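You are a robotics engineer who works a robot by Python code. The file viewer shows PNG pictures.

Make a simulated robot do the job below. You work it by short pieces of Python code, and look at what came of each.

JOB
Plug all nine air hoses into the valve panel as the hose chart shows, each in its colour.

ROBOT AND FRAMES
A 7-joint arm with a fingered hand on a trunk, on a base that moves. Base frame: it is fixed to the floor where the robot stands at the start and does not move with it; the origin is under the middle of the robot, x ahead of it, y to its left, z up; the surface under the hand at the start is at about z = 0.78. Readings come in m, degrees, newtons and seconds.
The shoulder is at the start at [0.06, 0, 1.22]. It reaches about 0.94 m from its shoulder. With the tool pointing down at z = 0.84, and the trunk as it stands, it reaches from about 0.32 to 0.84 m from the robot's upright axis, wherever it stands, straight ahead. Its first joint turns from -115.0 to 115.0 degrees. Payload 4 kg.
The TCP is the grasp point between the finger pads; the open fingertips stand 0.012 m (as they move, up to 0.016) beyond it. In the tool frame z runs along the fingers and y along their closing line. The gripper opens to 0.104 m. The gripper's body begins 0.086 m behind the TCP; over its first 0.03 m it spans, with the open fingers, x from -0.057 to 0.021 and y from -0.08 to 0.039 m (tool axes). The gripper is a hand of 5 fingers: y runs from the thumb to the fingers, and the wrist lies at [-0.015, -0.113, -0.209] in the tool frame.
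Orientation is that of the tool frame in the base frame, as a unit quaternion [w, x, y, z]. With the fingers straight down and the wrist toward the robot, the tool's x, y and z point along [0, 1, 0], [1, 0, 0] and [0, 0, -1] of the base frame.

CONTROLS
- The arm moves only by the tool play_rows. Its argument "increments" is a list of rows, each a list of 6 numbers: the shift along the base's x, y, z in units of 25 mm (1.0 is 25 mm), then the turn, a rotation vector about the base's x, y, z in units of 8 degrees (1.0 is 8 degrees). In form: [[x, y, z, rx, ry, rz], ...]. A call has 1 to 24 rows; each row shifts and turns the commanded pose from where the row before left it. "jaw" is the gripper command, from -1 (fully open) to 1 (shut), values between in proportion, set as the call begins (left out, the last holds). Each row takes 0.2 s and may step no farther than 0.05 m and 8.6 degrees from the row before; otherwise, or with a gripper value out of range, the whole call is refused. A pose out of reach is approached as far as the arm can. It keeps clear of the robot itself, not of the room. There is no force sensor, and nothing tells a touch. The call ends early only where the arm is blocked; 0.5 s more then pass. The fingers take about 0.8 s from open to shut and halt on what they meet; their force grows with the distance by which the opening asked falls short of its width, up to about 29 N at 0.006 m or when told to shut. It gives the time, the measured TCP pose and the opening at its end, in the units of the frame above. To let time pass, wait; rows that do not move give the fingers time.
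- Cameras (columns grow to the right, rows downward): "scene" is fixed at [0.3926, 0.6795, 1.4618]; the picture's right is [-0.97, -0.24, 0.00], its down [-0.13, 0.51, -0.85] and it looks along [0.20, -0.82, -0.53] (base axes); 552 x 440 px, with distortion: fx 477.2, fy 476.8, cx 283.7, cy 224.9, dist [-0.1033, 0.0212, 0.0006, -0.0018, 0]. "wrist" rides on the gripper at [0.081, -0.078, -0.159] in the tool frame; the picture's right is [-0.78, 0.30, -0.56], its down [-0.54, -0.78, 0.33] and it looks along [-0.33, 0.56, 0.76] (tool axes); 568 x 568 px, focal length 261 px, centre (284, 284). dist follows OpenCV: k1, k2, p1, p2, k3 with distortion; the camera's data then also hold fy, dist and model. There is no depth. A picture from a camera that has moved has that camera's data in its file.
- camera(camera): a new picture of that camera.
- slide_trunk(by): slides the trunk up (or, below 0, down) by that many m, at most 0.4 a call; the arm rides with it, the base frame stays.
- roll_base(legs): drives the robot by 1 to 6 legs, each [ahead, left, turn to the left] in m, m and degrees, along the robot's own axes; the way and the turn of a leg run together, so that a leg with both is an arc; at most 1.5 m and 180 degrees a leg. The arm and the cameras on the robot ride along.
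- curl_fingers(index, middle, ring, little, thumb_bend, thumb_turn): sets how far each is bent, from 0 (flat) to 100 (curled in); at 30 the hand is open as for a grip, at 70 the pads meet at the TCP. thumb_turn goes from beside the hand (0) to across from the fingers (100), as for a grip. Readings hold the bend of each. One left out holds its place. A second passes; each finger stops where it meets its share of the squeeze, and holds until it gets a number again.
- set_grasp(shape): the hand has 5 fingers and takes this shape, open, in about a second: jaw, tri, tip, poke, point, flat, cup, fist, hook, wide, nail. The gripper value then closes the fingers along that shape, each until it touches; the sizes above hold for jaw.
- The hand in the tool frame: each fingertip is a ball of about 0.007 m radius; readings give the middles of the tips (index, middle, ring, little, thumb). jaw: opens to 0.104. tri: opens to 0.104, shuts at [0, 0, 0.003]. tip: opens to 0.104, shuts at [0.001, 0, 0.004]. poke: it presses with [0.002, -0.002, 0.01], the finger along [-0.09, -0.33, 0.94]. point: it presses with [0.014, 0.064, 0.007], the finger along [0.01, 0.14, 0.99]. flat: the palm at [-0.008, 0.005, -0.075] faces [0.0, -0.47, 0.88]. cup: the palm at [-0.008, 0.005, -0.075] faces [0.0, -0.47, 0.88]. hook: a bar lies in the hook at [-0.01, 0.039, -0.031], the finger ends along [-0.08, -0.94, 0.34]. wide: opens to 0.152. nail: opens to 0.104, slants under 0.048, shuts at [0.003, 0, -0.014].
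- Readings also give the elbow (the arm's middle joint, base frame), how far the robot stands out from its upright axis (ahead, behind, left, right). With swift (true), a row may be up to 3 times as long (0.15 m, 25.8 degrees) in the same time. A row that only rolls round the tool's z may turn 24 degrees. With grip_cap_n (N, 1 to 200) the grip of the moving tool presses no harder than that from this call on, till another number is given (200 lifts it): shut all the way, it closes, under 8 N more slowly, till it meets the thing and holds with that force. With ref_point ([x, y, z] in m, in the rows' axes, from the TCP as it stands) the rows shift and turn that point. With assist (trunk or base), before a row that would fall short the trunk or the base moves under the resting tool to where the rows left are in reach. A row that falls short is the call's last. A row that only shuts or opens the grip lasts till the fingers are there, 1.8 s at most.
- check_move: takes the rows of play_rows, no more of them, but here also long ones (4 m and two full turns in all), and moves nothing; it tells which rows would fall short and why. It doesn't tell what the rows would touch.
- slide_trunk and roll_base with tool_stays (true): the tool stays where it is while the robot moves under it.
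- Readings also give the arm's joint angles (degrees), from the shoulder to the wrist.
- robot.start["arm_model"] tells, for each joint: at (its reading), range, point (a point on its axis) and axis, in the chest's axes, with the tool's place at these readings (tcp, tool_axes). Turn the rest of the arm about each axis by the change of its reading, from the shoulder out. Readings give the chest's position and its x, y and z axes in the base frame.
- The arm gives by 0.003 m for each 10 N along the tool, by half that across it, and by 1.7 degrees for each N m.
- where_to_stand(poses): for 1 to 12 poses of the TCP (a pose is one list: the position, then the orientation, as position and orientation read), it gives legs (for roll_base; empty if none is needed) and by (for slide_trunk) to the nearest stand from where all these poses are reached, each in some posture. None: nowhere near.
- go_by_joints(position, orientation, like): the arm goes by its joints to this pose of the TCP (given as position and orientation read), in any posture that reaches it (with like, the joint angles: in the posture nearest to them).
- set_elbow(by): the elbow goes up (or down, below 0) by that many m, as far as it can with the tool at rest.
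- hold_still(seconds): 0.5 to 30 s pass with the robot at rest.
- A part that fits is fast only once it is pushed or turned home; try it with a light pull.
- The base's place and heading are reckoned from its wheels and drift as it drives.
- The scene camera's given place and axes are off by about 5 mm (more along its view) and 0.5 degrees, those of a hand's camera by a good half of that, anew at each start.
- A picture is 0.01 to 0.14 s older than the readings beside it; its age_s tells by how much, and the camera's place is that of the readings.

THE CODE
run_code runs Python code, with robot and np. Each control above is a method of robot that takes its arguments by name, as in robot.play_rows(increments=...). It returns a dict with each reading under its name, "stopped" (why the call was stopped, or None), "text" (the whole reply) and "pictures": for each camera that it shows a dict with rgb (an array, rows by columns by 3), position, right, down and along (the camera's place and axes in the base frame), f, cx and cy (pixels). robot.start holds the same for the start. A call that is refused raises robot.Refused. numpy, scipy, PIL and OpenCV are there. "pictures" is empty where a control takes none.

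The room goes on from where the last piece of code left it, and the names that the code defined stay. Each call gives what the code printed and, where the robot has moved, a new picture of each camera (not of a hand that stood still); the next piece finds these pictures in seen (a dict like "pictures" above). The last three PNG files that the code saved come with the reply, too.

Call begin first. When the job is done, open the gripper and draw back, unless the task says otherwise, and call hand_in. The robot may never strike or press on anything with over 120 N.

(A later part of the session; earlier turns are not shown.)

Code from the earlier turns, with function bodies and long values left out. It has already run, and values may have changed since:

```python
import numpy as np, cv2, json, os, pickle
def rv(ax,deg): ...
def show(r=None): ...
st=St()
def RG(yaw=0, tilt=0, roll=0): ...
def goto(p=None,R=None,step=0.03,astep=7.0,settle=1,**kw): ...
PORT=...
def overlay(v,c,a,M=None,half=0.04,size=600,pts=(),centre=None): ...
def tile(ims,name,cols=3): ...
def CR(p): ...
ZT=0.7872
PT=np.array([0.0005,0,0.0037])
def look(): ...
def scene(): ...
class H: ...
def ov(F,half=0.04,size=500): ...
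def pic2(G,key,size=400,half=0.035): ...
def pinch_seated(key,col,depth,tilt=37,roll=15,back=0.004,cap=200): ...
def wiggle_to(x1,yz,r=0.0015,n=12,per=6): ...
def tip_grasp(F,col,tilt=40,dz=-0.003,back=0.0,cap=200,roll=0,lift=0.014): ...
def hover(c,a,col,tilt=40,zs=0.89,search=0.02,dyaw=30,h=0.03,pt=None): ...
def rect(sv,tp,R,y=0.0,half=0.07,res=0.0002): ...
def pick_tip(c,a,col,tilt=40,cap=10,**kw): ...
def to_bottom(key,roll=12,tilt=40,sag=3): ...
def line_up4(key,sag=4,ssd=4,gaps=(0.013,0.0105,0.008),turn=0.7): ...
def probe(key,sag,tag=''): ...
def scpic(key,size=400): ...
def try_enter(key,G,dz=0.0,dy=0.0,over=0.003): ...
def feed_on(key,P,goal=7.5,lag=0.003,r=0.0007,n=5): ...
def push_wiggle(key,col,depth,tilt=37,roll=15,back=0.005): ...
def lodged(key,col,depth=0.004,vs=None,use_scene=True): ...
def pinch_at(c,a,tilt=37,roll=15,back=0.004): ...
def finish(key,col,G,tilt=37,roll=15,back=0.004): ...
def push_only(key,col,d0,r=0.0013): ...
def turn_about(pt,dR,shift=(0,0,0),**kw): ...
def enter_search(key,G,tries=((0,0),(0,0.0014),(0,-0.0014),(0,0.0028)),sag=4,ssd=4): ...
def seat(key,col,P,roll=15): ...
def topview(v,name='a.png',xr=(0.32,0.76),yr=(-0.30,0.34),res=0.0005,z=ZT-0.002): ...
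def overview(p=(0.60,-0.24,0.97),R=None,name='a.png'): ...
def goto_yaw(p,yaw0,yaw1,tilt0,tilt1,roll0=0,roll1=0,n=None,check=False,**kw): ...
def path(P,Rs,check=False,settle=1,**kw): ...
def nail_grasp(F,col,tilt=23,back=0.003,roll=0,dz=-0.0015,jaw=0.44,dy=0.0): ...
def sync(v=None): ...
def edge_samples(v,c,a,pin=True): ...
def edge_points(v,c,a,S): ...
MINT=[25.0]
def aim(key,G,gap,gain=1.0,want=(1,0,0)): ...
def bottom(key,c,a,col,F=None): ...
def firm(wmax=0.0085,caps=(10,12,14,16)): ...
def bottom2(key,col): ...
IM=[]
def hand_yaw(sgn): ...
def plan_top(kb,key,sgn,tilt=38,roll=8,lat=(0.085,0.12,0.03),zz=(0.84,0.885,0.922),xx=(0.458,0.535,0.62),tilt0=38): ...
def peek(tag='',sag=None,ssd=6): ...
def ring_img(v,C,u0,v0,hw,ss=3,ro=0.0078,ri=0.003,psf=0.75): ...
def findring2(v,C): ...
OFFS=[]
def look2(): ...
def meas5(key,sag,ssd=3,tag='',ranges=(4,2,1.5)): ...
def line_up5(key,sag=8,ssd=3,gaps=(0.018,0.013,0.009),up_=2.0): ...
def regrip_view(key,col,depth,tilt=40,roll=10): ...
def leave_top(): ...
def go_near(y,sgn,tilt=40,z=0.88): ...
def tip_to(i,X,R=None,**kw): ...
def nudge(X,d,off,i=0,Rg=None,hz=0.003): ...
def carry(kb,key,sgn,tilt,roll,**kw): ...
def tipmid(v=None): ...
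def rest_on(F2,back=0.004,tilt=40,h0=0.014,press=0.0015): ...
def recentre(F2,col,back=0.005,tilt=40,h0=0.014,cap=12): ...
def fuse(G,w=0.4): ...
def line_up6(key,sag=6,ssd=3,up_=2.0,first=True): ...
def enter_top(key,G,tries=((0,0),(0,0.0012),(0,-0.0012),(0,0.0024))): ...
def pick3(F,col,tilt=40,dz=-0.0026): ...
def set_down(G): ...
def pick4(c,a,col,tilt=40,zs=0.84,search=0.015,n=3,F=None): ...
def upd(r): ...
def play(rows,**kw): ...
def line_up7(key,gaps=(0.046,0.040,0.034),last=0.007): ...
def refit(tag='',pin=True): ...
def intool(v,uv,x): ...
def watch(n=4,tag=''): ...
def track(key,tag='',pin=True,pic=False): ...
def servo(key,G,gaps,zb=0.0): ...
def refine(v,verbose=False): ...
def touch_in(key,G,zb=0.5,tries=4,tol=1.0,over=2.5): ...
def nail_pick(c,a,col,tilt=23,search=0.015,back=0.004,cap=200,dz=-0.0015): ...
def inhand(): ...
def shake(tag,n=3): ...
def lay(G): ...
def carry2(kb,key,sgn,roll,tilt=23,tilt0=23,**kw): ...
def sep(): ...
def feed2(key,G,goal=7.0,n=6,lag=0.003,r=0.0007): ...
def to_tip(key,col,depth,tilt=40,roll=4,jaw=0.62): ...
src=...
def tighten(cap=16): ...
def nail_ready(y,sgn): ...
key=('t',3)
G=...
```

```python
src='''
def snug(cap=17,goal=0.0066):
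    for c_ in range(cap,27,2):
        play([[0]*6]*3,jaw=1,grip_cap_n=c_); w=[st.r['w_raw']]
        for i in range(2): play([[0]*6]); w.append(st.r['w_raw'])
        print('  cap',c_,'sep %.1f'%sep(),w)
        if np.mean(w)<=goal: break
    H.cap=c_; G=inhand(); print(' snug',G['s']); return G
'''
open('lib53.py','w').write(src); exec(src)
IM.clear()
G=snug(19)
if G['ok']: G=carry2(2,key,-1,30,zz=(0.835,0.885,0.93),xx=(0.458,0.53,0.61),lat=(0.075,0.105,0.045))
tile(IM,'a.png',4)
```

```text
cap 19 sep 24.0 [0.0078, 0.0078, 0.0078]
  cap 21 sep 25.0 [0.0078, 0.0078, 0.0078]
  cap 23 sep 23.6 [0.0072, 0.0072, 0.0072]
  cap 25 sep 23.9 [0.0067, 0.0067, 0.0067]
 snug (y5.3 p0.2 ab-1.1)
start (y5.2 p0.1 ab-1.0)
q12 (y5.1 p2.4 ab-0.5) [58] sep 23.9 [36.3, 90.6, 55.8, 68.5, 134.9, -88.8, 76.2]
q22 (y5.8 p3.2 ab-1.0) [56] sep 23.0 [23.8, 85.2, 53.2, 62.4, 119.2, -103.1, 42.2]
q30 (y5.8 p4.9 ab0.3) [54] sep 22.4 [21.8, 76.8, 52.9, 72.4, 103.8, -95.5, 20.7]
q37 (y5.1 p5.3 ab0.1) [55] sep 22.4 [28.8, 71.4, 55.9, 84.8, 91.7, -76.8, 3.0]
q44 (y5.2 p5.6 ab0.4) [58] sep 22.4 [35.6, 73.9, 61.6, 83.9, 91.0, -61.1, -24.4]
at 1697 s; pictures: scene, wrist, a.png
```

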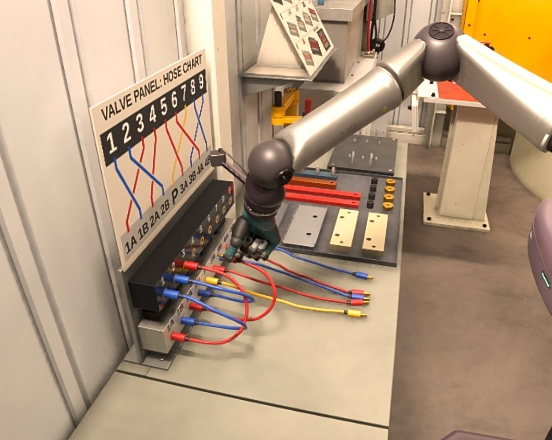

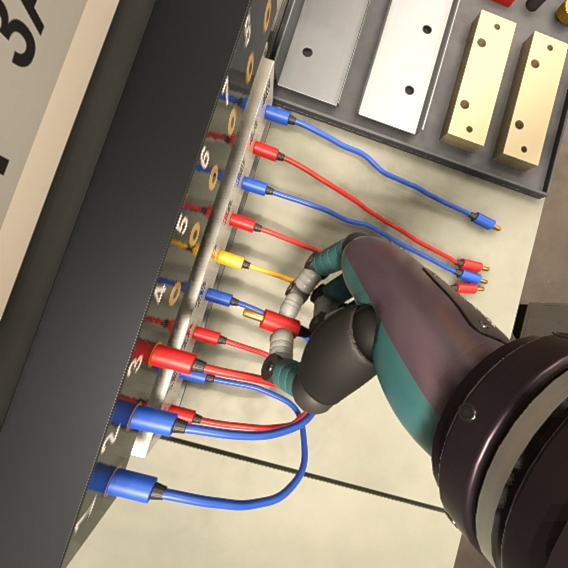

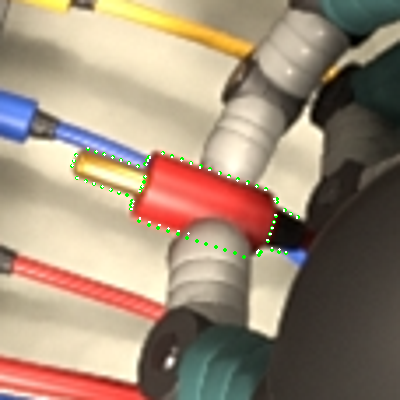

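```python
src='''
def approach(key,up_=3.0,gaps=(32,18,8)):
    OFFS.clear(); G=track(key,'start')
    if not G['ok']: return G
    aim(key,G,0.040,1.0,rv([0,1,0],-up_)@np.array([1.,0,0])); G=track(key,'aimed')
    for g in gaps:
        G=servo(key,G,(g,),zb=0.1)
        if not G['ok']: break
        G['sv']=scene(); print('    scene says',(fuse(G,1.0)-G['d']).round(1))
    IM.append(pic2(G,key))
    if G['ok']: IM.append(overlay(G['sv'],G['c'],G['a'],half=0.035,size=400,pts=[PORT[key]],centre=G['tip']-G['a']*0.008))
    return G
'''
open('lib54.py','w').write(src); exec(src)
IM.clear(); MINT[0]=19.5
G=approach(key)
tile(IM,'a.png',2)
```

```text
start tip [-46.7  -1.8   2.1] ang [-2.6  4.4] [59] 0.22 rings 5 off [ 1.1 -0.9  0.5] ct [  7.1  -2.7 -12.9] tx [3.9 2.6]
aimed tip [-40.6  -0.8  -0.6] ang [-2.1  1.2] [53] 0.21 rings 5 off [ 0.9 -0.6  0.8] ct [  6.8  -2.6 -12.9] tx [3.5 4.2]
gap 32 tip [-32.    0.8  -0.4] ang [-1.9  1.5] [56] 0.22 rings 0 off [0.8 0.2 0.4] ct [  6.8  -2.5 -12.7] tx [3.5 4.2]
    scene says [ 0.   0.1 -1. ]
gap 18 tip [-17.9  -0.1   0.3] ang [-1.7  0.9] [53] 0.26 rings 0 off [0.8 0.2 0.4] ct [  7.   -2.5 -13.2] tx [3.5 4.2]
    scene says [ 0.   0.  -0.2]
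gap 8 tip [-8.1  0.1 -0. ] ang [-2.3  1.7] [53] 0.25 rings 0 off [0.8 0.4 0.3] ct [  6.8  -2.5 -12.8] tx [3.5 4.2]
    scene says [ 0.   0.  -0.2]
at 1702 s; pictures: scene, wrist, a.png
```

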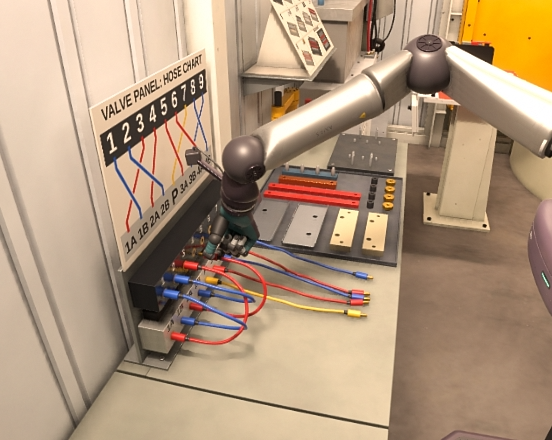

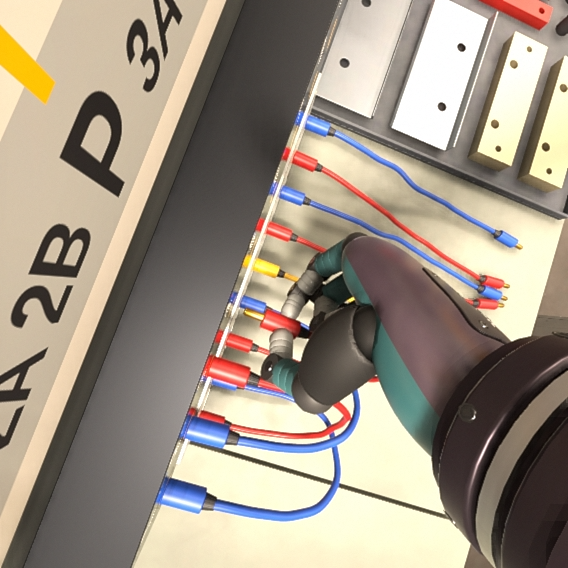

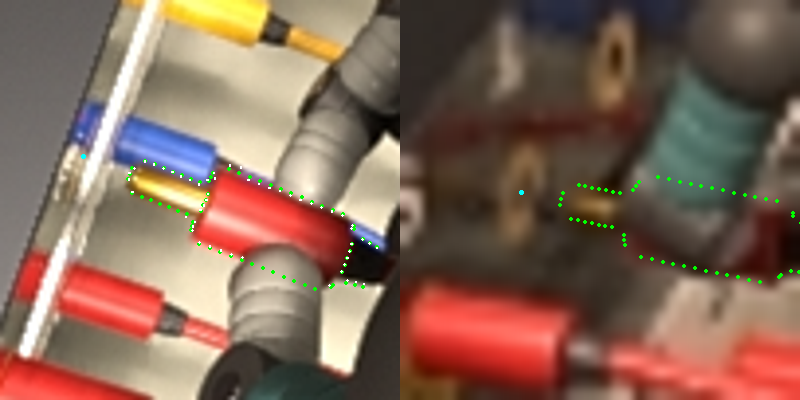

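```python
IM.clear()
G=touch_in(key,G,zb=0.2,tries=2,tol=0.8,over=3.2); print(G.get('in'))
if G.get('in'): G=feed2(key,G,goal=7.0)
IM.append(scpic(key)); tile(IM,'a.png',3)
```

```text
gap 3 tip [-3.2  0.6  0.8] ang [-2.   1.3] [51] 0.24 rings 0 off [0.5 0.9 0.6] ct [  7.   -2.7 -13.2] tx [3.5 4.2]
touch tip [2.2 1.1 2.5] ang [-0.2  9.3] [37] 0.19 rings 0 off [0.2 0.8 0.5] ct [  6.3  -1.9 -11.9] tx [4.9 3.1]
off tip [-3.8  1.5  0.9] ang [0.6 4. ] [52] 0.24 rings 0 off [0.4 0.9 0.5] ct [  7.   -2.4 -12.6] tx [4.9 3.1]
gap 3 tip [-2.3 -1.6  0.9] ang [-2.2  3.9] [53] 0.23 rings 0 off [0.6 0.9 0.7] ct [  7.7  -2.3 -12.9] tx [4.9 4.1]
gap 3 tip [-2.9  0.  -0.3] ang [-2.3  3.1] [53] 0.28 rings 0 off [0.7 1.1 0.5] ct [  7.7  -2.3 -13. ] tx [4.9 4.1]
touch tip [3.1 0.6 1.4] ang [-1.8  7.3] [36] 0.23 rings 0 off [1.1 1.3 0.8] ct [  7.1  -2.  -12.4] tx [4.9 4.1]
True
level tip [3.7 0.3 1.8] ang [-1.3  3.8] [36] 0.19 rings 0 off [0.8 1.6 1.1] ct [  6.4  -2.2 -12.5] tx [3.9 4.1]
feed tip [5.2 1.1 2.5] ang [-0.4  6. ] [36] 0.18 rings 0 off [0.7 1.9 1. ] ct [  6.   -2.1 -12.5] tx [3.9 3.3]
feed tip [6.4 1.  2.4] ang [0.  6.1] [36] 0.16 rings 0 off [0.5 1.6 1. ] ct [  5.7  -2.  -12.4] tx [3.9 3.3]
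feed tip [7.4 1.  2. ] ang [0.3 5. ] [32] 0.15 rings 0 off [0.4 1.6 0.9] ct [  5.8  -2.1 -12.6] tx [3.9 3.3]
at 1716 s; pictures: scene, wrist, a.png
```

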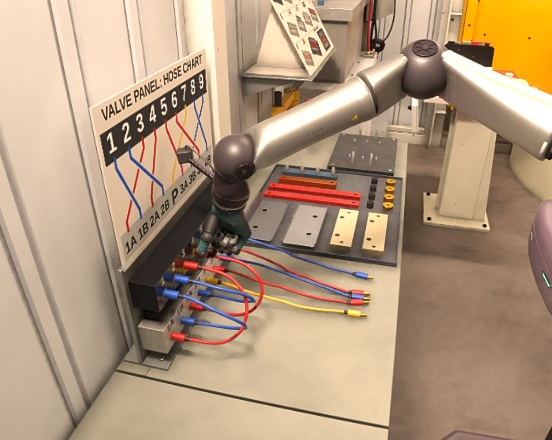

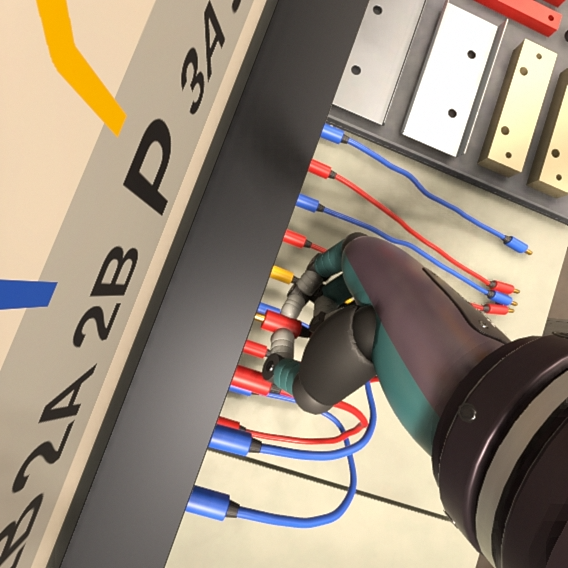

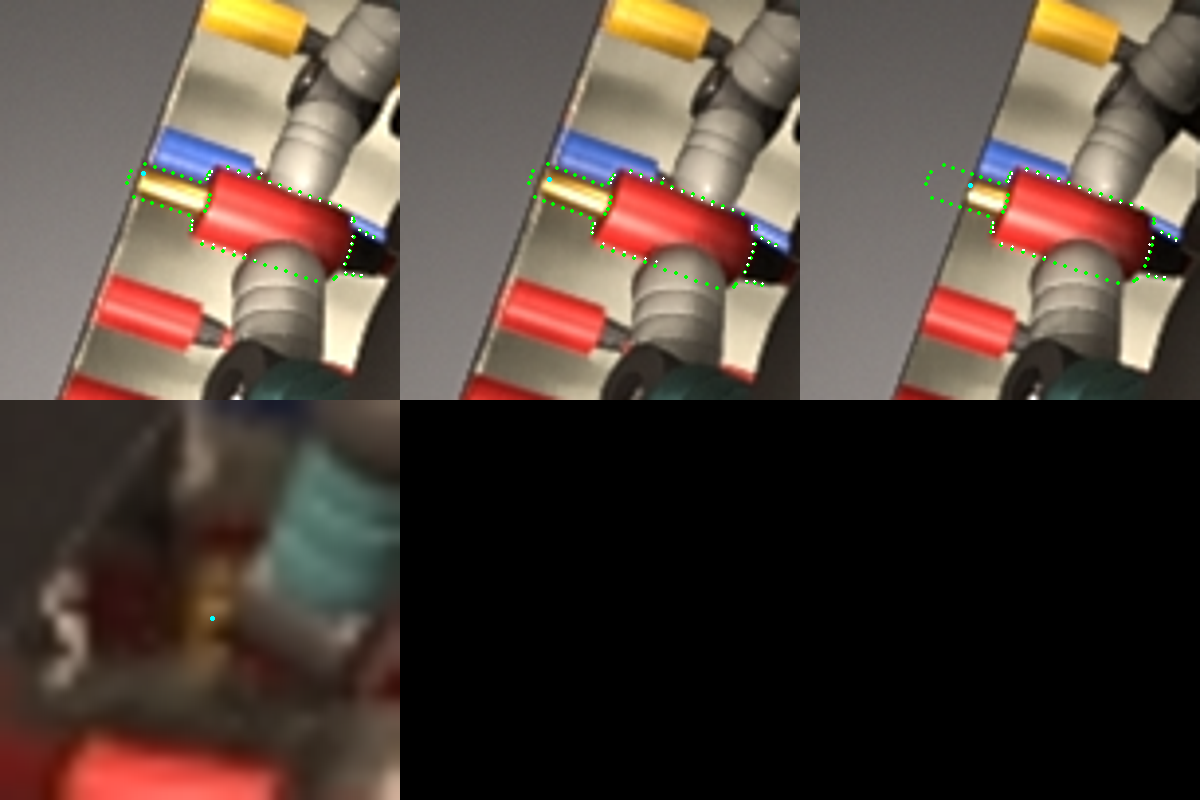

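```python
src=open('lib45.py').read().replace("G['d'][0]>1.4 and np.hypot(G['d'][1],G['d'][2])<2.2","G['d'][0]>1.9 and np.hypot(G['d'][1],G['d'][2])<3.4")
open('lib45.py','w').write(src); exec(src)
IM.clear()
G=to_tip(key,'R',7.4,tilt=40,roll=14)
if G['ok']: print(finish(key,'R',G,tilt=40,roll=14))
tile(IM,'a.png',3)
```

```text
lodged depth 7.7 [1.3 3. ] [41] 0.2 [0.2 0.1 0.4 0.5 0.9 0.1] (-0.5, 0.28)
lodged depth 7.4 [0.5 2.4] [44] 0.24 [0.2 0.1 0.4 0.4 0.9 0.1] (-0.4, 0.26)
  pinch err [-0.4  0.5 -0. ]
levelled depth 7.7 ang [ 5.2 -0.8] [36] rms 0.19 rings 5 off [1.2 0.3 1.7] ct [4.2 1.2 5.5] w 0.0076
push 12.2 depth 7.7 ang [ 5.4 -0.5] [36] rms 0.22 rings 5 off [-1.9  0.1  1.1] ct [3.5 1.3 4.1] w 0.0076
push 14.2 depth 8.1 ang [ 4.8 -0.6] [37] rms 0.22 rings 5 off [-3.3  0.6  1.2] ct [3.3 1.3 4.1] w 0.0075
push 16.6 depth 10.1 ang [ 2.9 -1.1] [35] rms 0.19 rings 5 off [-3.8  1.   0.2] ct [3.9 1.  3.3] w 0.0074
push 20.6 depth 15.1 ang [3. 2.] [36] rms 0.27 rings 5 off [-3.7  1.1 -0.3] ct [4.5 0.8 4.1] w 0.008
pull: depth 14.8 ang [ 1.  -0.2] [34] rms 0.25 rings 5 tool-cmd [2.4 1.6 0.5] ct [5.5 0.8 5.2] w 0.0079
free: depth 14.5 ang [1.4 0.3] [42] rms 0.25 rings 5 tool-cmd [1.4 0.1 1.6] ct [ 6.9 -0.5 30.6] w 0.0214
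True
at 1749 s; pictures: scene, wrist, a.png
```

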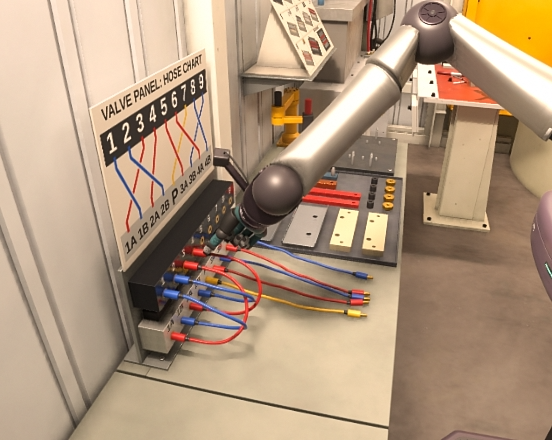

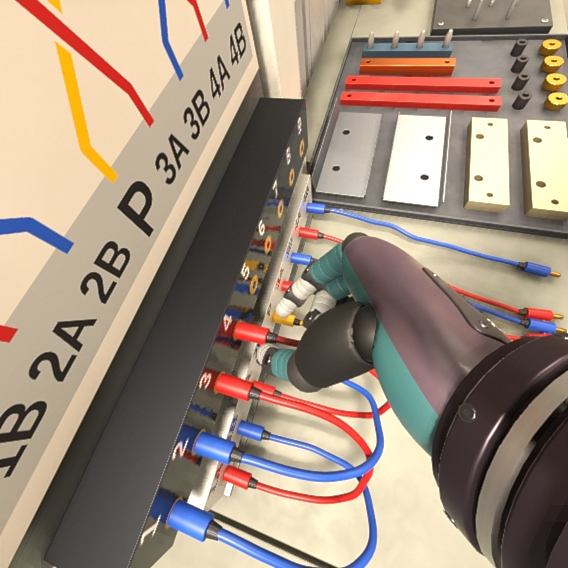

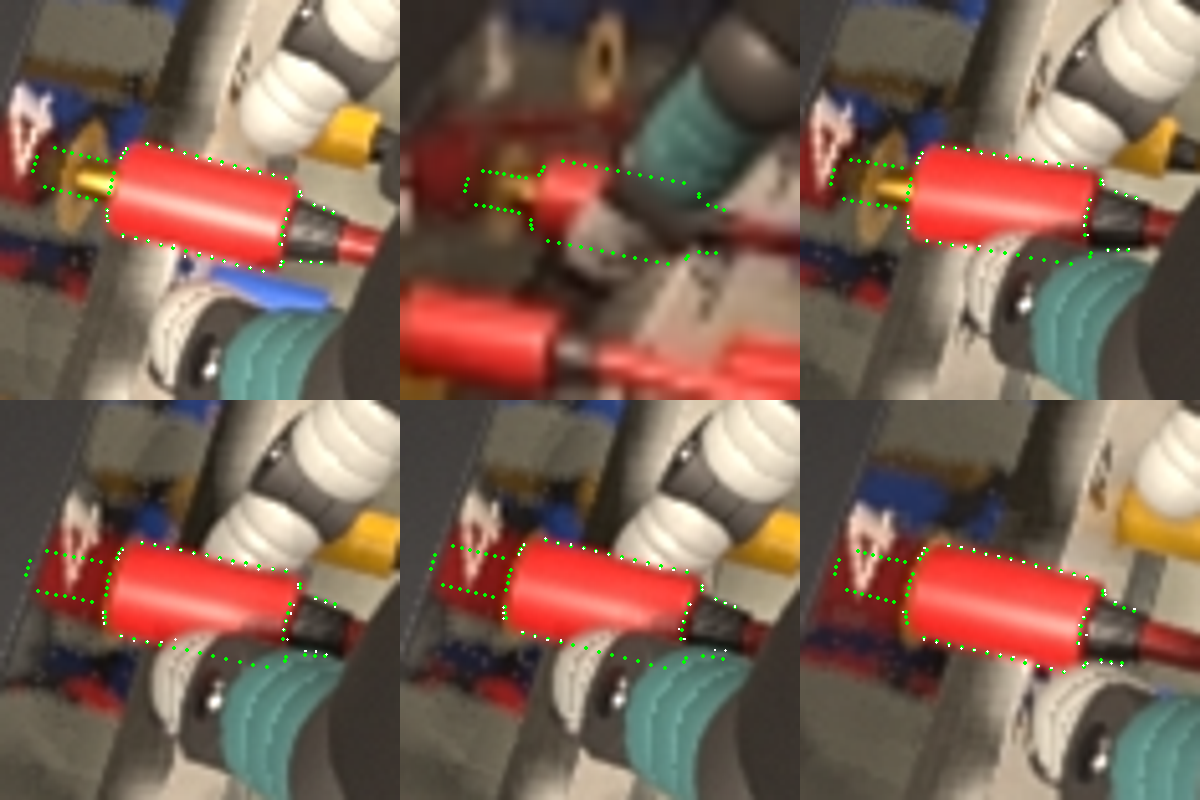

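```python
IM.clear()
leave_top(); go_near(-0.04,1,40,z=0.87)
v=look(); topview(v,'b.png',xr=(0.38,0.70),yr=(-0.26,0.04),res=0.0004); OFF=v['tp']-st.pc
```

```text
{'t': 1759.8, 'position': [0.4511, -0.0384, 0.8724], 'orientation': [-0.342, -0.003, 0.94, 0.0], 'grip_width': 0.0214, 'bend': [60.0, 93.0, 95.0, 96.0, 61.0, 100.0], 'joint angles': [43.9, 92.4, 56.1, 64.7, -29.6, 86.9, -74.0], 'elbow': [0.313, -0.242, 1.2053]}
(array([1.1, 1.6, 2.4]), array([ 0.12, -0.01,  0.32]))
at 1760 s; pictures: scene, wrist, b.png
```

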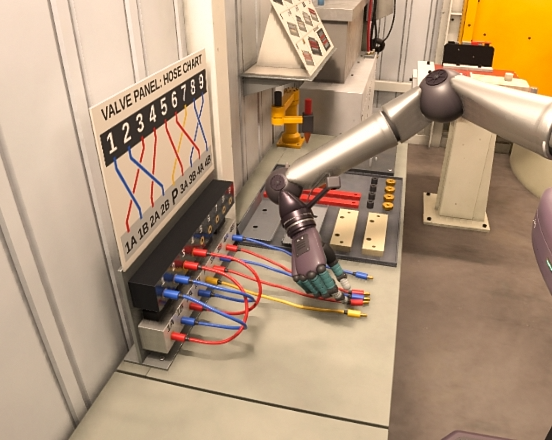

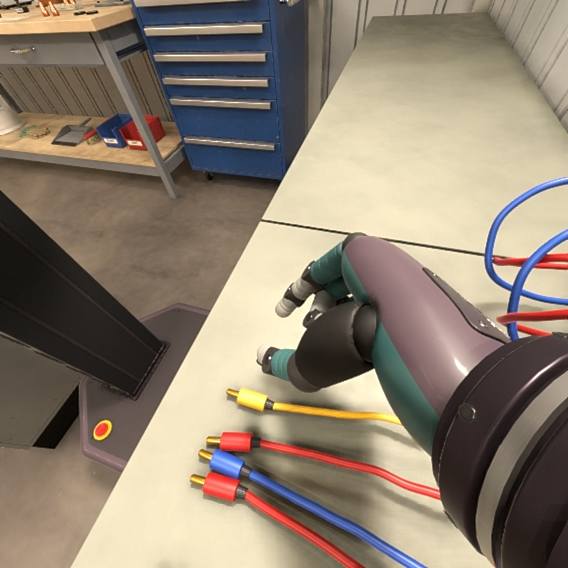

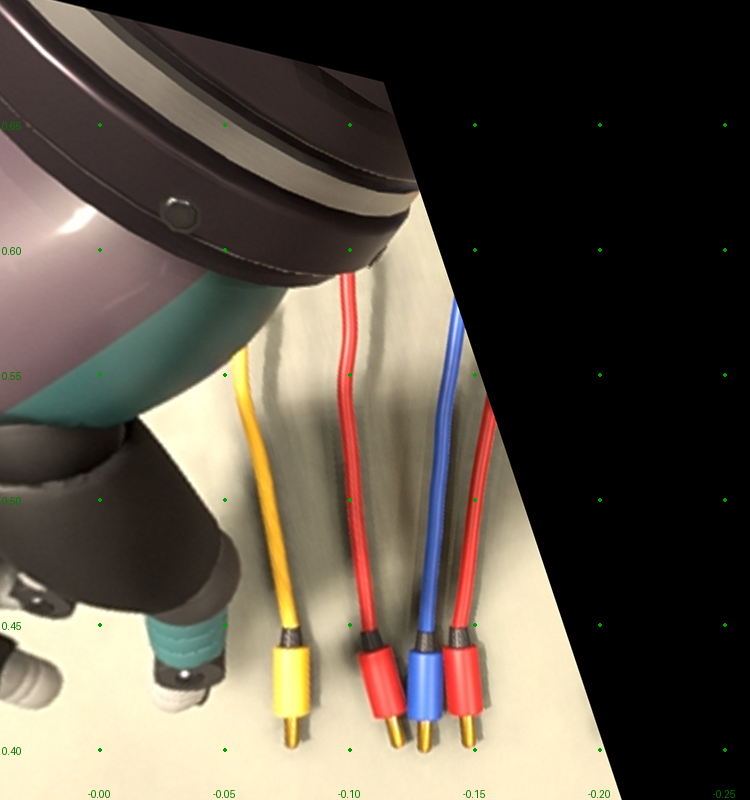

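```python
IM.clear(); off=np.array([0.0003,0.0005,0.0012])
nudge([0.465,-0.0895],(0.004,0.070),off,i=4)
nudge([0.467,-0.1185],(0.002,0.050),off,i=4)
goto([0.45,0.02,0.87],step=0.02,settle=2)
v=look(); topview(v,'b.png',xr=(0.38,0.62),yr=(-0.22,0.08),res=0.0004); tile(IM,'a.png',4)
```

```text
down [1.7 1.6 1. ]
swept [ 0.6 -0.9  2. ]
down [ 2.4  0.3 -0.1]
swept [ 0.2 -1.5  2.3]
at 1784 s; pictures: scene, wrist, b.png, a.png
```

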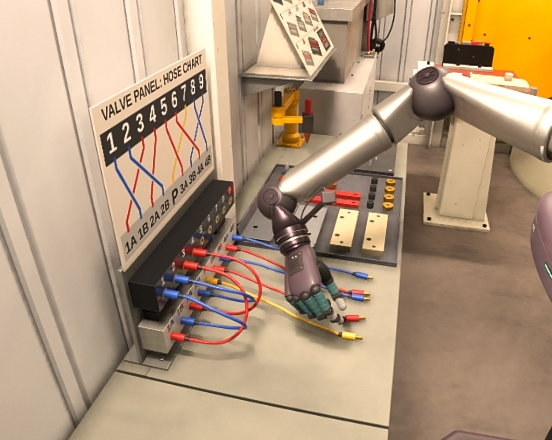

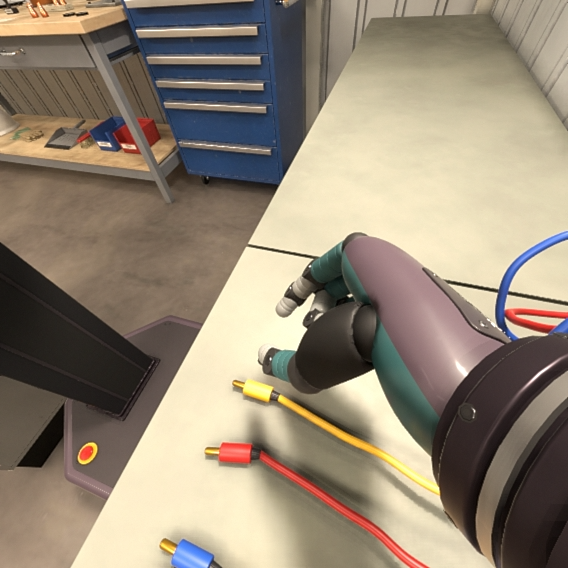

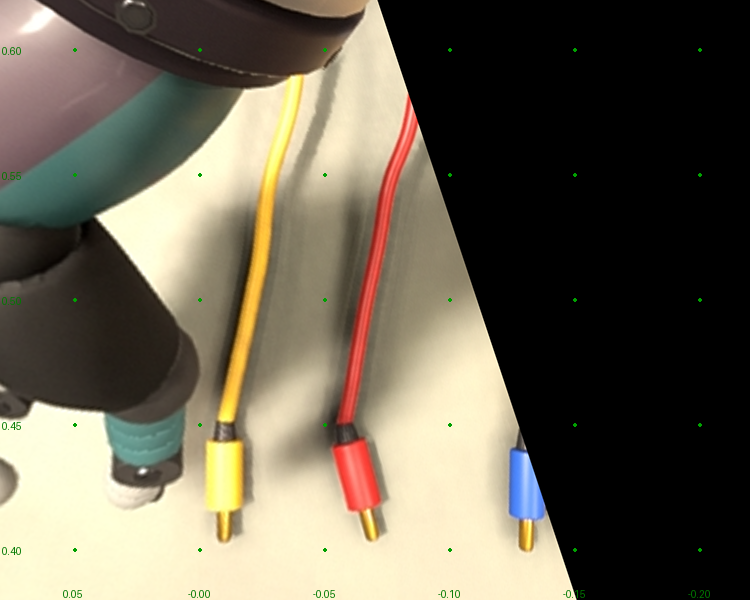

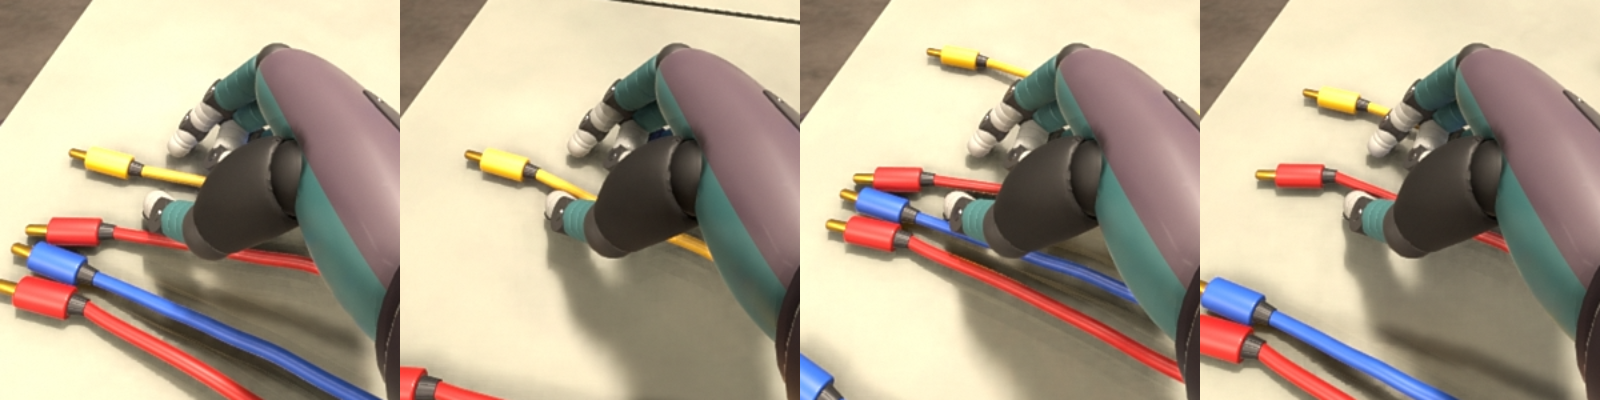

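```python
IM.clear(); key=('t',4)
nudge([0.467,-0.030],(0.004,0.040),off,i=4)
goto([0.45,-0.04,0.87],RG(185,23),step=0.02,settle=0); upd(robot.set_grasp(shape='nail')); play([[0]*6]*2,jaw=0.44)
IM.clear()
G=nail_pick([0.429,-0.0625,ZT],rv([0,0,1],192)@np.array([1.,0,0]),'R',cap=7)
if G is not None: G=tighten(15); G=snug(17); IM.append(ov(G,size=400))
tile(IM,'a.png',4); show()
```

```text
down [ 1.5 -1.2 -0.2]
swept [ 0.6 -1.9  2. ]
locate 0.93 [ 0.431  -0.0627  0.7873] [-165.4    0.1] [52] 0.24 off [-0.1 -1.9  1.1]
grasp: touch [0.9 0.6 1.9] w 0.0093 ct [  7.9  -5.6 -12.6] ang [-164.5    0.5] [43] 0.32 tips [  4.5   7.1 -13.1] [  2.5 -18.  -14.9] True
 tight (y3.2 p0.0 ab-1.3) sep 24.5 0.0063 [[3.5, 7.5, -12.5], [1.5, -16.8, -14.7]]
  cap 17 sep 25.1 [0.006, 0.006, 0.006]
 snug (y5.2 p-0.0 ab-1.4)
{'t': 1808.2, 'position': [0.4325, -0.0629, 0.7896], 'orientation': [-0.195, -0.125, 0.973, -0.025], 'grip_width': 0.0076, 'bend': [75.0, 100.0, 100.0, 100.0, 50.0, 100.0], 'joint angles': [45.5, 91.4, 47.7, 72.6, -34.3, 71.9, -96.1], 'elbow': [0.3034, -0.2503, 1.2035]}
at 1808 s; pictures: scene, wrist, a.png
```

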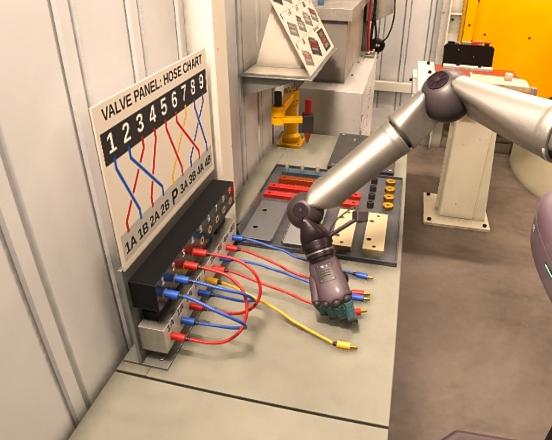

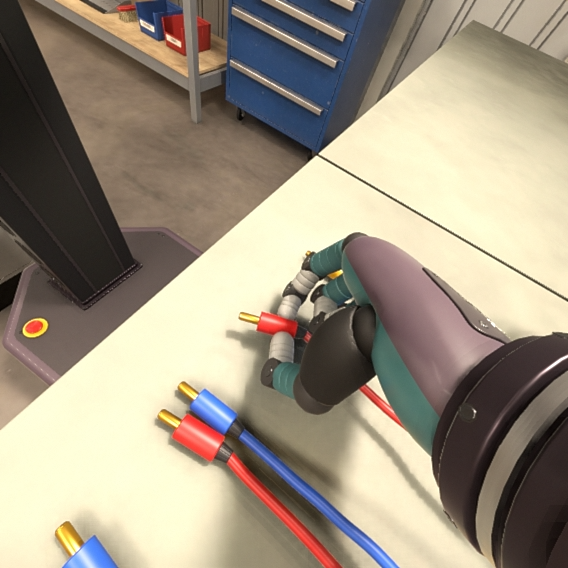

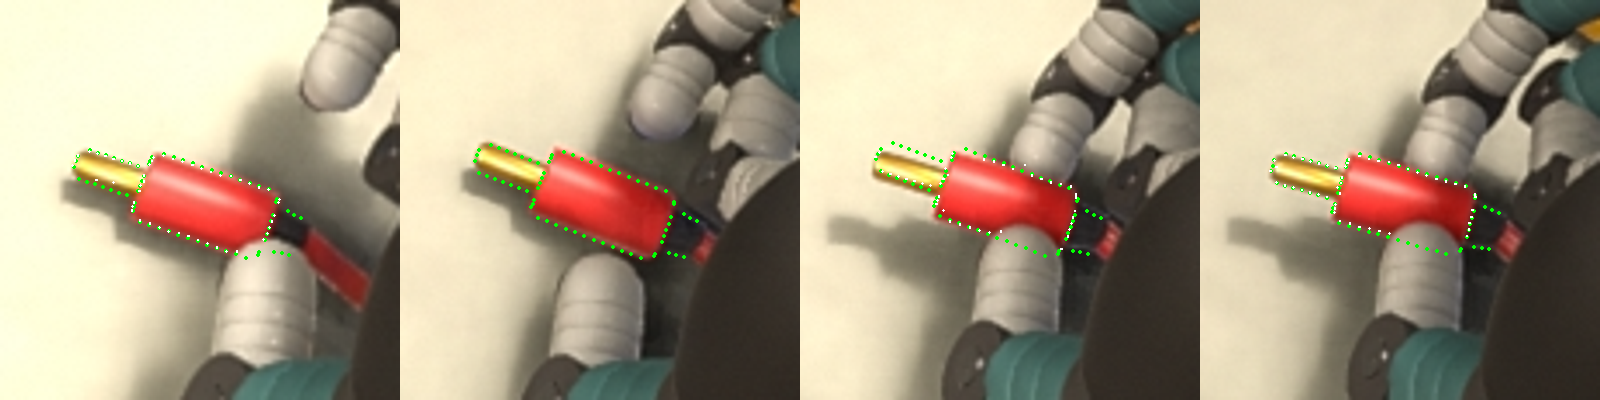

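```python
IM.clear()
G=carry2(5,key,1,35,zz=(0.845,0.905,0.952),xx=(0.458,0.52,0.595),lat=(0.08,0.10,0.022))
if G is not None: G=approach(key)
tile(IM,'a.png',4)
```

```text
start (y5.1 p-0.2 ab-1.5)
q12 (y4.6 p-0.2 ab-1.5) [52] sep 23.2 [57.2, 83.6, 48.4, 92.3, -20.6, 36.7, -65.8]
q22 (y3.0 p0.9 ab0.1) [49] sep 22.9 [54.4, 69.4, 44.4, 109.9, -2.8, -4.8, -38.0]
q30 (y3.0 p1.4 ab0.8) [56] sep 22.9 [35.7, 53.8, 32.2, 110.6, 36.4, -18.8, -22.8]
q37 (y2.7 p1.0 ab0.4) [55] sep 22.9 [19.3, 50.6, 17.5, 98.3, 111.9, -18.3, -52.3]
q44 (y0.6 p1.7 ab0.6) [54] sep 23.3 [22.8, 59.8, 25.0, 83.2, 131.8, -31.7, -44.8]
start tip [-47.1  -3.7  -1.5] ang [-4.6 -1.2] [54] 0.19 rings 5 off [ 1.1 -1.5  1.6] ct [  8.   -3.6 -10.9] tx [3.3 2.8]
aimed tip [-41.4   1.   -0.2] ang [2.4 3. ] [51] 0.2 rings 5 off [ 0.3 -1.7  1.2] ct [  7.6  -3.8 -11.3] tx [3.3 2.7]
gap 32 tip [-32.   -0.1   0.2] ang [2.7 3. ] [53] 0.21 rings 5 off [ 0.3 -2.   1.5] ct [  7.4  -3.8 -11.1] tx [3.3 2.7]
    scene says [ 0.1  0.2 -1. ]
gap 18 tip [-18.3   2.2   0.9] ang [5.  3.4] [55] 0.23 rings 0 off [ 0.2 -1.3  1. ] ct [  7.6  -4.8 -11.7] tx [4.4 0.7]
    scene says [ 0.1  0.2 -0.8]
gap 8 tip [-8.   1.5 -0.8] ang [7.4 5.1] [53] 0.23 rings 0 off [ 0.4 -1.4  1. ] ct [  6.9  -4.2 -10.2] tx [4.9 1.1]
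    scene says [-0. -0.  0.]
at 1826 s; pictures: scene, wrist, a.png
```

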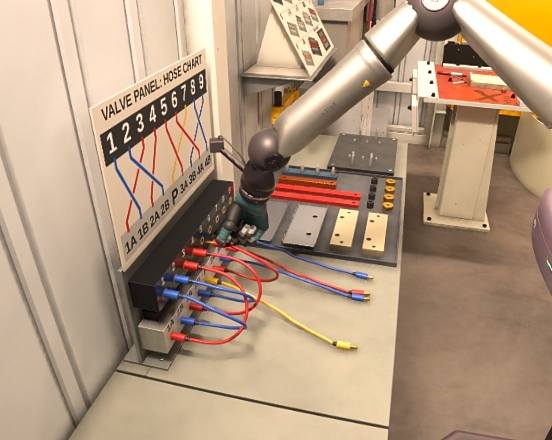

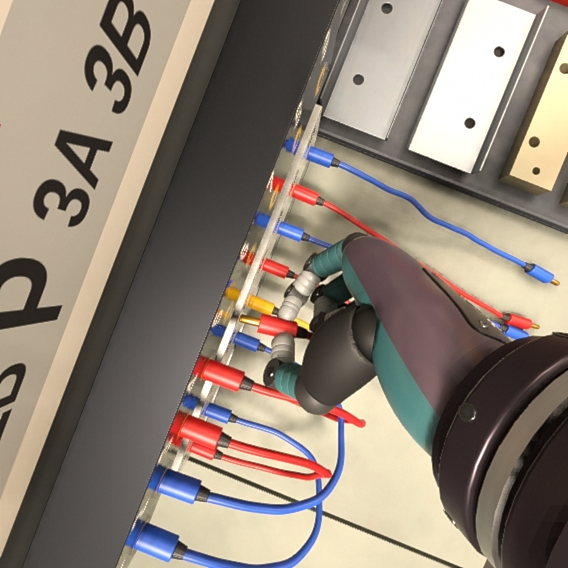

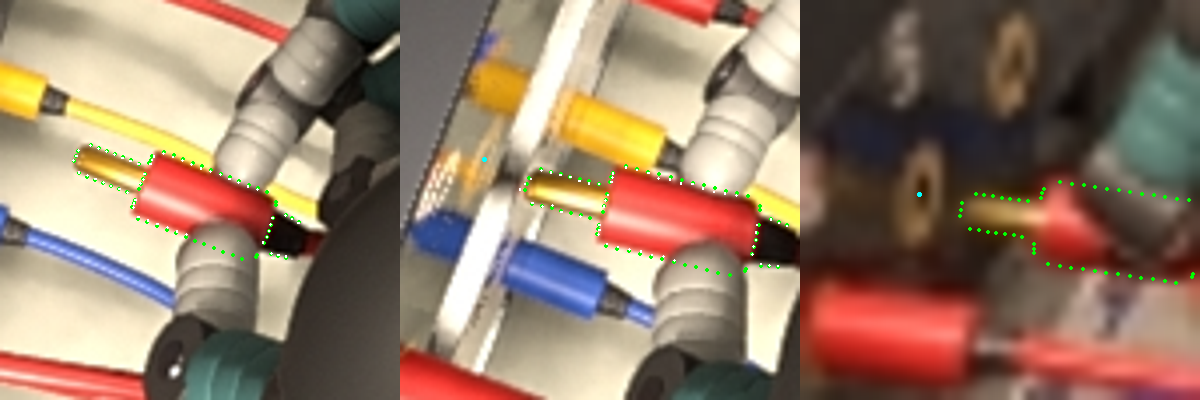

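```python
IM.clear()
aim(key,G,0.008,0.7,rv([0,1,0],-2)@np.array([1.,0,0])); G=track(key,'aimed')
G=touch_in(key,G,zb=0.3,tries=2,tol=0.8,over=3.2); print(G.get('in'))
if G.get('in'): G=feed2(key,G,goal=7.0)
IM.append(scpic(key)); tile(IM,'a.png',3)
```

```text
aimed tip [-7.9 -0.4  1. ] ang [1.6 3.6] [56] 0.22 rings 0 off [ 0.3 -1.4  1.3] ct [  7.1  -4.3 -10.5] tx [4.9 1.1]
gap 3 tip [-2.3 -1.5  0.2] ang [-0.8  3.2] [53] 0.26 rings 0 off [ 0.4 -1.6  1.3] ct [  7.7  -4.2 -10.5] tx [4.9 2.1]
gap 3 tip [-2.9 -0.   0.8] ang [-0.9  4.1] [56] 0.23 rings 0 off [ 0.6 -1.6  1.4] ct [  7.6  -4.1 -10.4] tx [4.9 2.1]
touch tip [ 2.9 -0.3  1.8] ang [-1.2  6.7] [38] 0.21 rings 0 off [ 0.4 -1.4  1.5] ct [  7.8  -3.8 -10.6] tx [5.7 2.1]
True
level tip [ 4.1 -0.7  1.9] ang [-1.8  5.5] [36] 0.18 rings 0 off [ 0.4 -1.1  1.1] ct [  7.5  -3.6 -10.7] tx [2.8 2.4]
feed tip [ 5.2 -0.4  2.4] ang [-2.   7.5] [38] 0.2 rings 0 off [-0.4 -0.8  0.9] ct [  6.8  -3.4 -10.8] tx [2.8 1.2]
feed tip [5.5 0.2 2.4] ang [-1.7  7.6] [37] 0.19 rings 0 off [-1.  -0.3  0.8] ct [  6.6  -3.4 -11. ] tx [2.8 1.2]
feed tip [5.5 0.3 2.5] ang [-1.5  7.8] [36] 0.19 rings 0 off [-1.6 -0.3  0.8] ct [  6.5  -3.4 -11. ] tx [2.8 1.2]
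at 1837 s; pictures: scene, wrist, a.png
```

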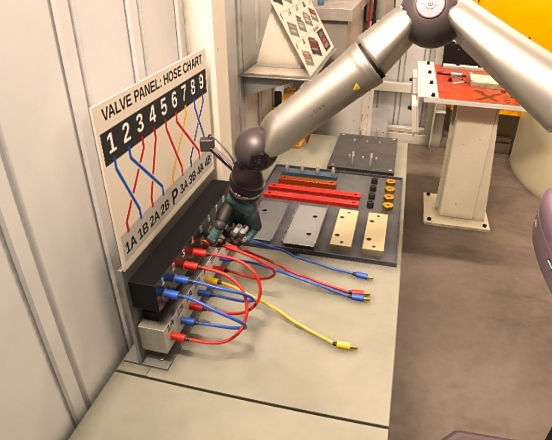

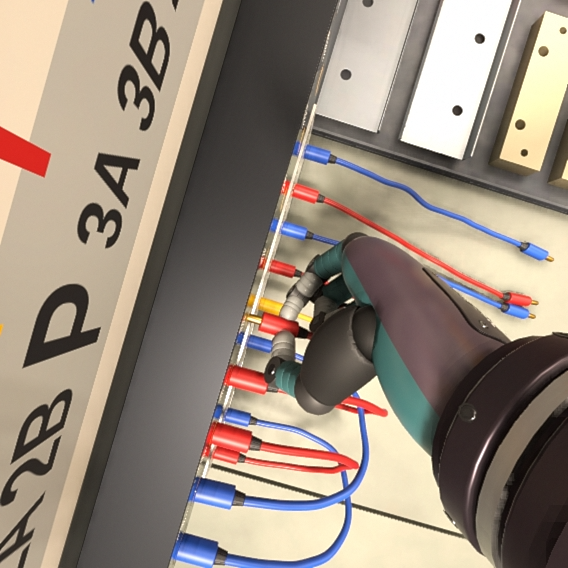

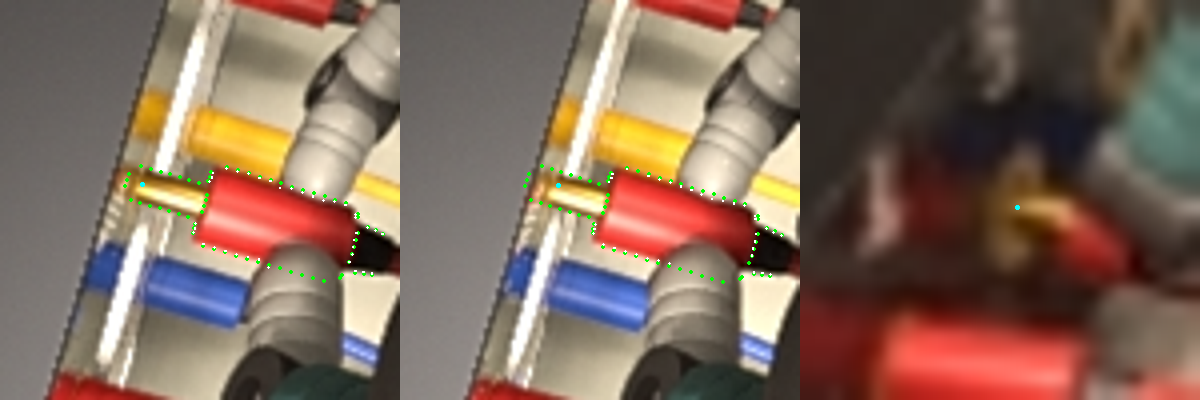

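```python
IM.clear(); x0,y_,z_=H.ins
for dz in (0.0015,0.0022):
    wiggle_to(st.pc[0]+0.0003,(y_-0.0006,z_+dz),r=0.0007,n=7); G=track(key,'feed',pin=False)
    if G['d'][0]>6.8: break
IM.append(pic2(G,key))
if G['ok'] and G['d'][0]>5.8:
    G=to_tip(key,'R',G['d'][0],tilt=40,roll=14)
    if G['ok']: print(finish(key,'R',G,tilt=40,roll=14))
tile(IM,'a.png',4)
```

```text
feed tip [6.2 0.2 1.9] ang [-0.3  3.2] [38] 0.22 rings 0 off [-1.8 -0.5  1. ] ct [  6.9  -3.5 -10.6] tx [2.8 2.8]
feed tip [6.6 0.3 2.2] ang [-0.6  3.7] [37] 0.2 rings 0 off [-1.7 -0.4  1. ] ct [  6.6  -3.2 -10.1] tx [2.8 2.3]
lodged depth 8.2 [1.3 2.9] [44] 0.23 [0.2 0.1 0.4 0.5 0.9 0.1] (-0.4, 0.29)
lodged depth 7.9 [0.6 2.3] [43] 0.18 [0.2 0.1 0.4 0.4 0.9 0.1] (-0.2, 0.32)
  pinch err [ 1.2 -0.3  0.3]
levelled depth 7.7 ang [2.8 0.3] [35] rms 0.24 rings 4 off [-0.4 -0.9  1.4] ct [ 2.7 -0.2  5.3] w 0.0067
push 12.2 depth 7.7 ang [ 3.7 -0.3] [35] rms 0.22 rings 4 off [-3.2 -1.8  0.4] ct [ 2.2 -0.6  3.4] w 0.0067
push 14.2 depth 8.2 ang [3.8 0.3] [35] rms 0.22 rings 4 off [-4.7 -1.5  0.8] ct [ 1.8 -0.5  3.7] w 0.0066
push 16.7 depth 9.9 ang [ 2.4 -0. ] [35] rms 0.24 rings 4 off [-5.4 -1.1  0.5] ct [ 2.  -0.6  3.5] w 0.0067
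push 20.4 depth 14.5 ang [0.5 1. ] [33] rms 0.25 rings 4 off [-5.7 -0.4  0.5] ct [ 2.7 -0.5  4.2] w 0.0067
pull: depth 14.7 ang [-0.5  0.5] [31] rms 0.21 rings 5 tool-cmd [2.1 0.4 0.7] ct [ 4.3 -0.2  5.6] w 0.0067
free: depth 14.6 ang [ 2. -0.] [41] rms 0.21 rings 4 tool-cmd [-0.6 -1.1  1.5] ct [ 7.6 -0.8 31.5] w 0.0246
True
at 1875 s; pictures: scene, wrist, a.png
```

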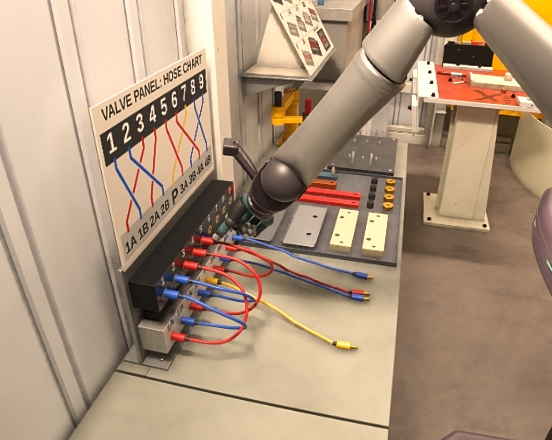

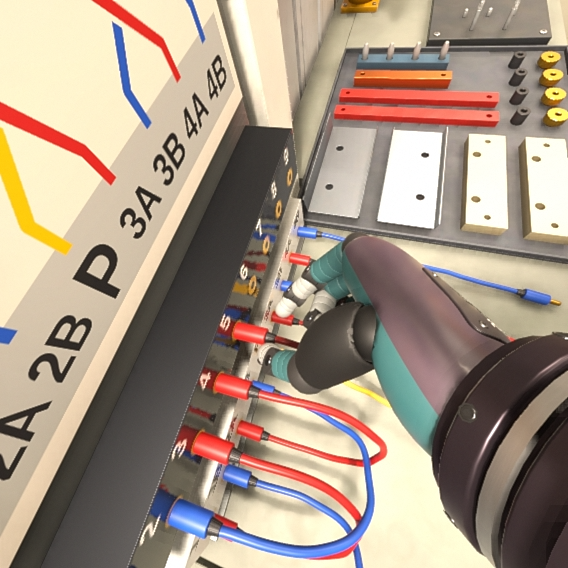

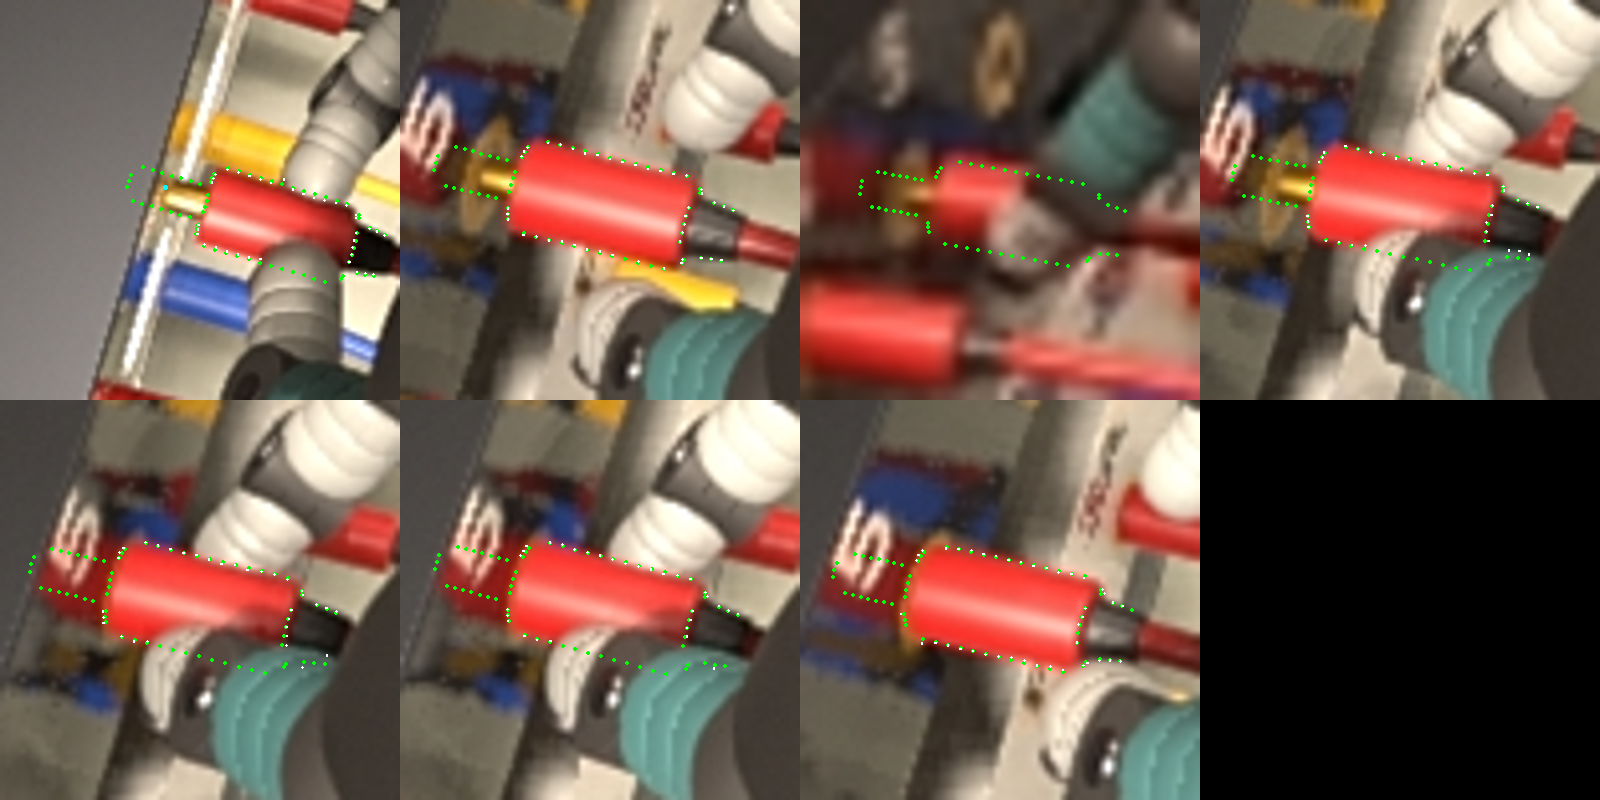

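```python
IM.clear()
leave_top(); goto([0.50,-0.20,0.87],RG(0,30),step=0.02,settle=3)
v=refine(look()); topview(v,'b.png',xr=(0.38,0.66),yr=(-0.28,0.0),res=0.0004,z=0.7835); OFF=v['tp']-st.pc; print(OFF); show()
```

```text
[-0.0009 -0.0026  0.0009]
{'t': 1881.0, 'position': [0.4983, -0.202, 0.8712], 'orientation': [0.0, 0.966, 0.001, 0.259], 'grip_width': 0.0246, 'bend': [60.0, 93.0, 95.0, 96.0, 60.0, 100.0], 'joint angles': [2.1, 61.5, -14.1, 115.4, 40.2, -35.1, 53.5], 'elbow': [0.367, -0.0117, 1.3847]}
at 1881 s; pictures: scene, wrist, b.png
```

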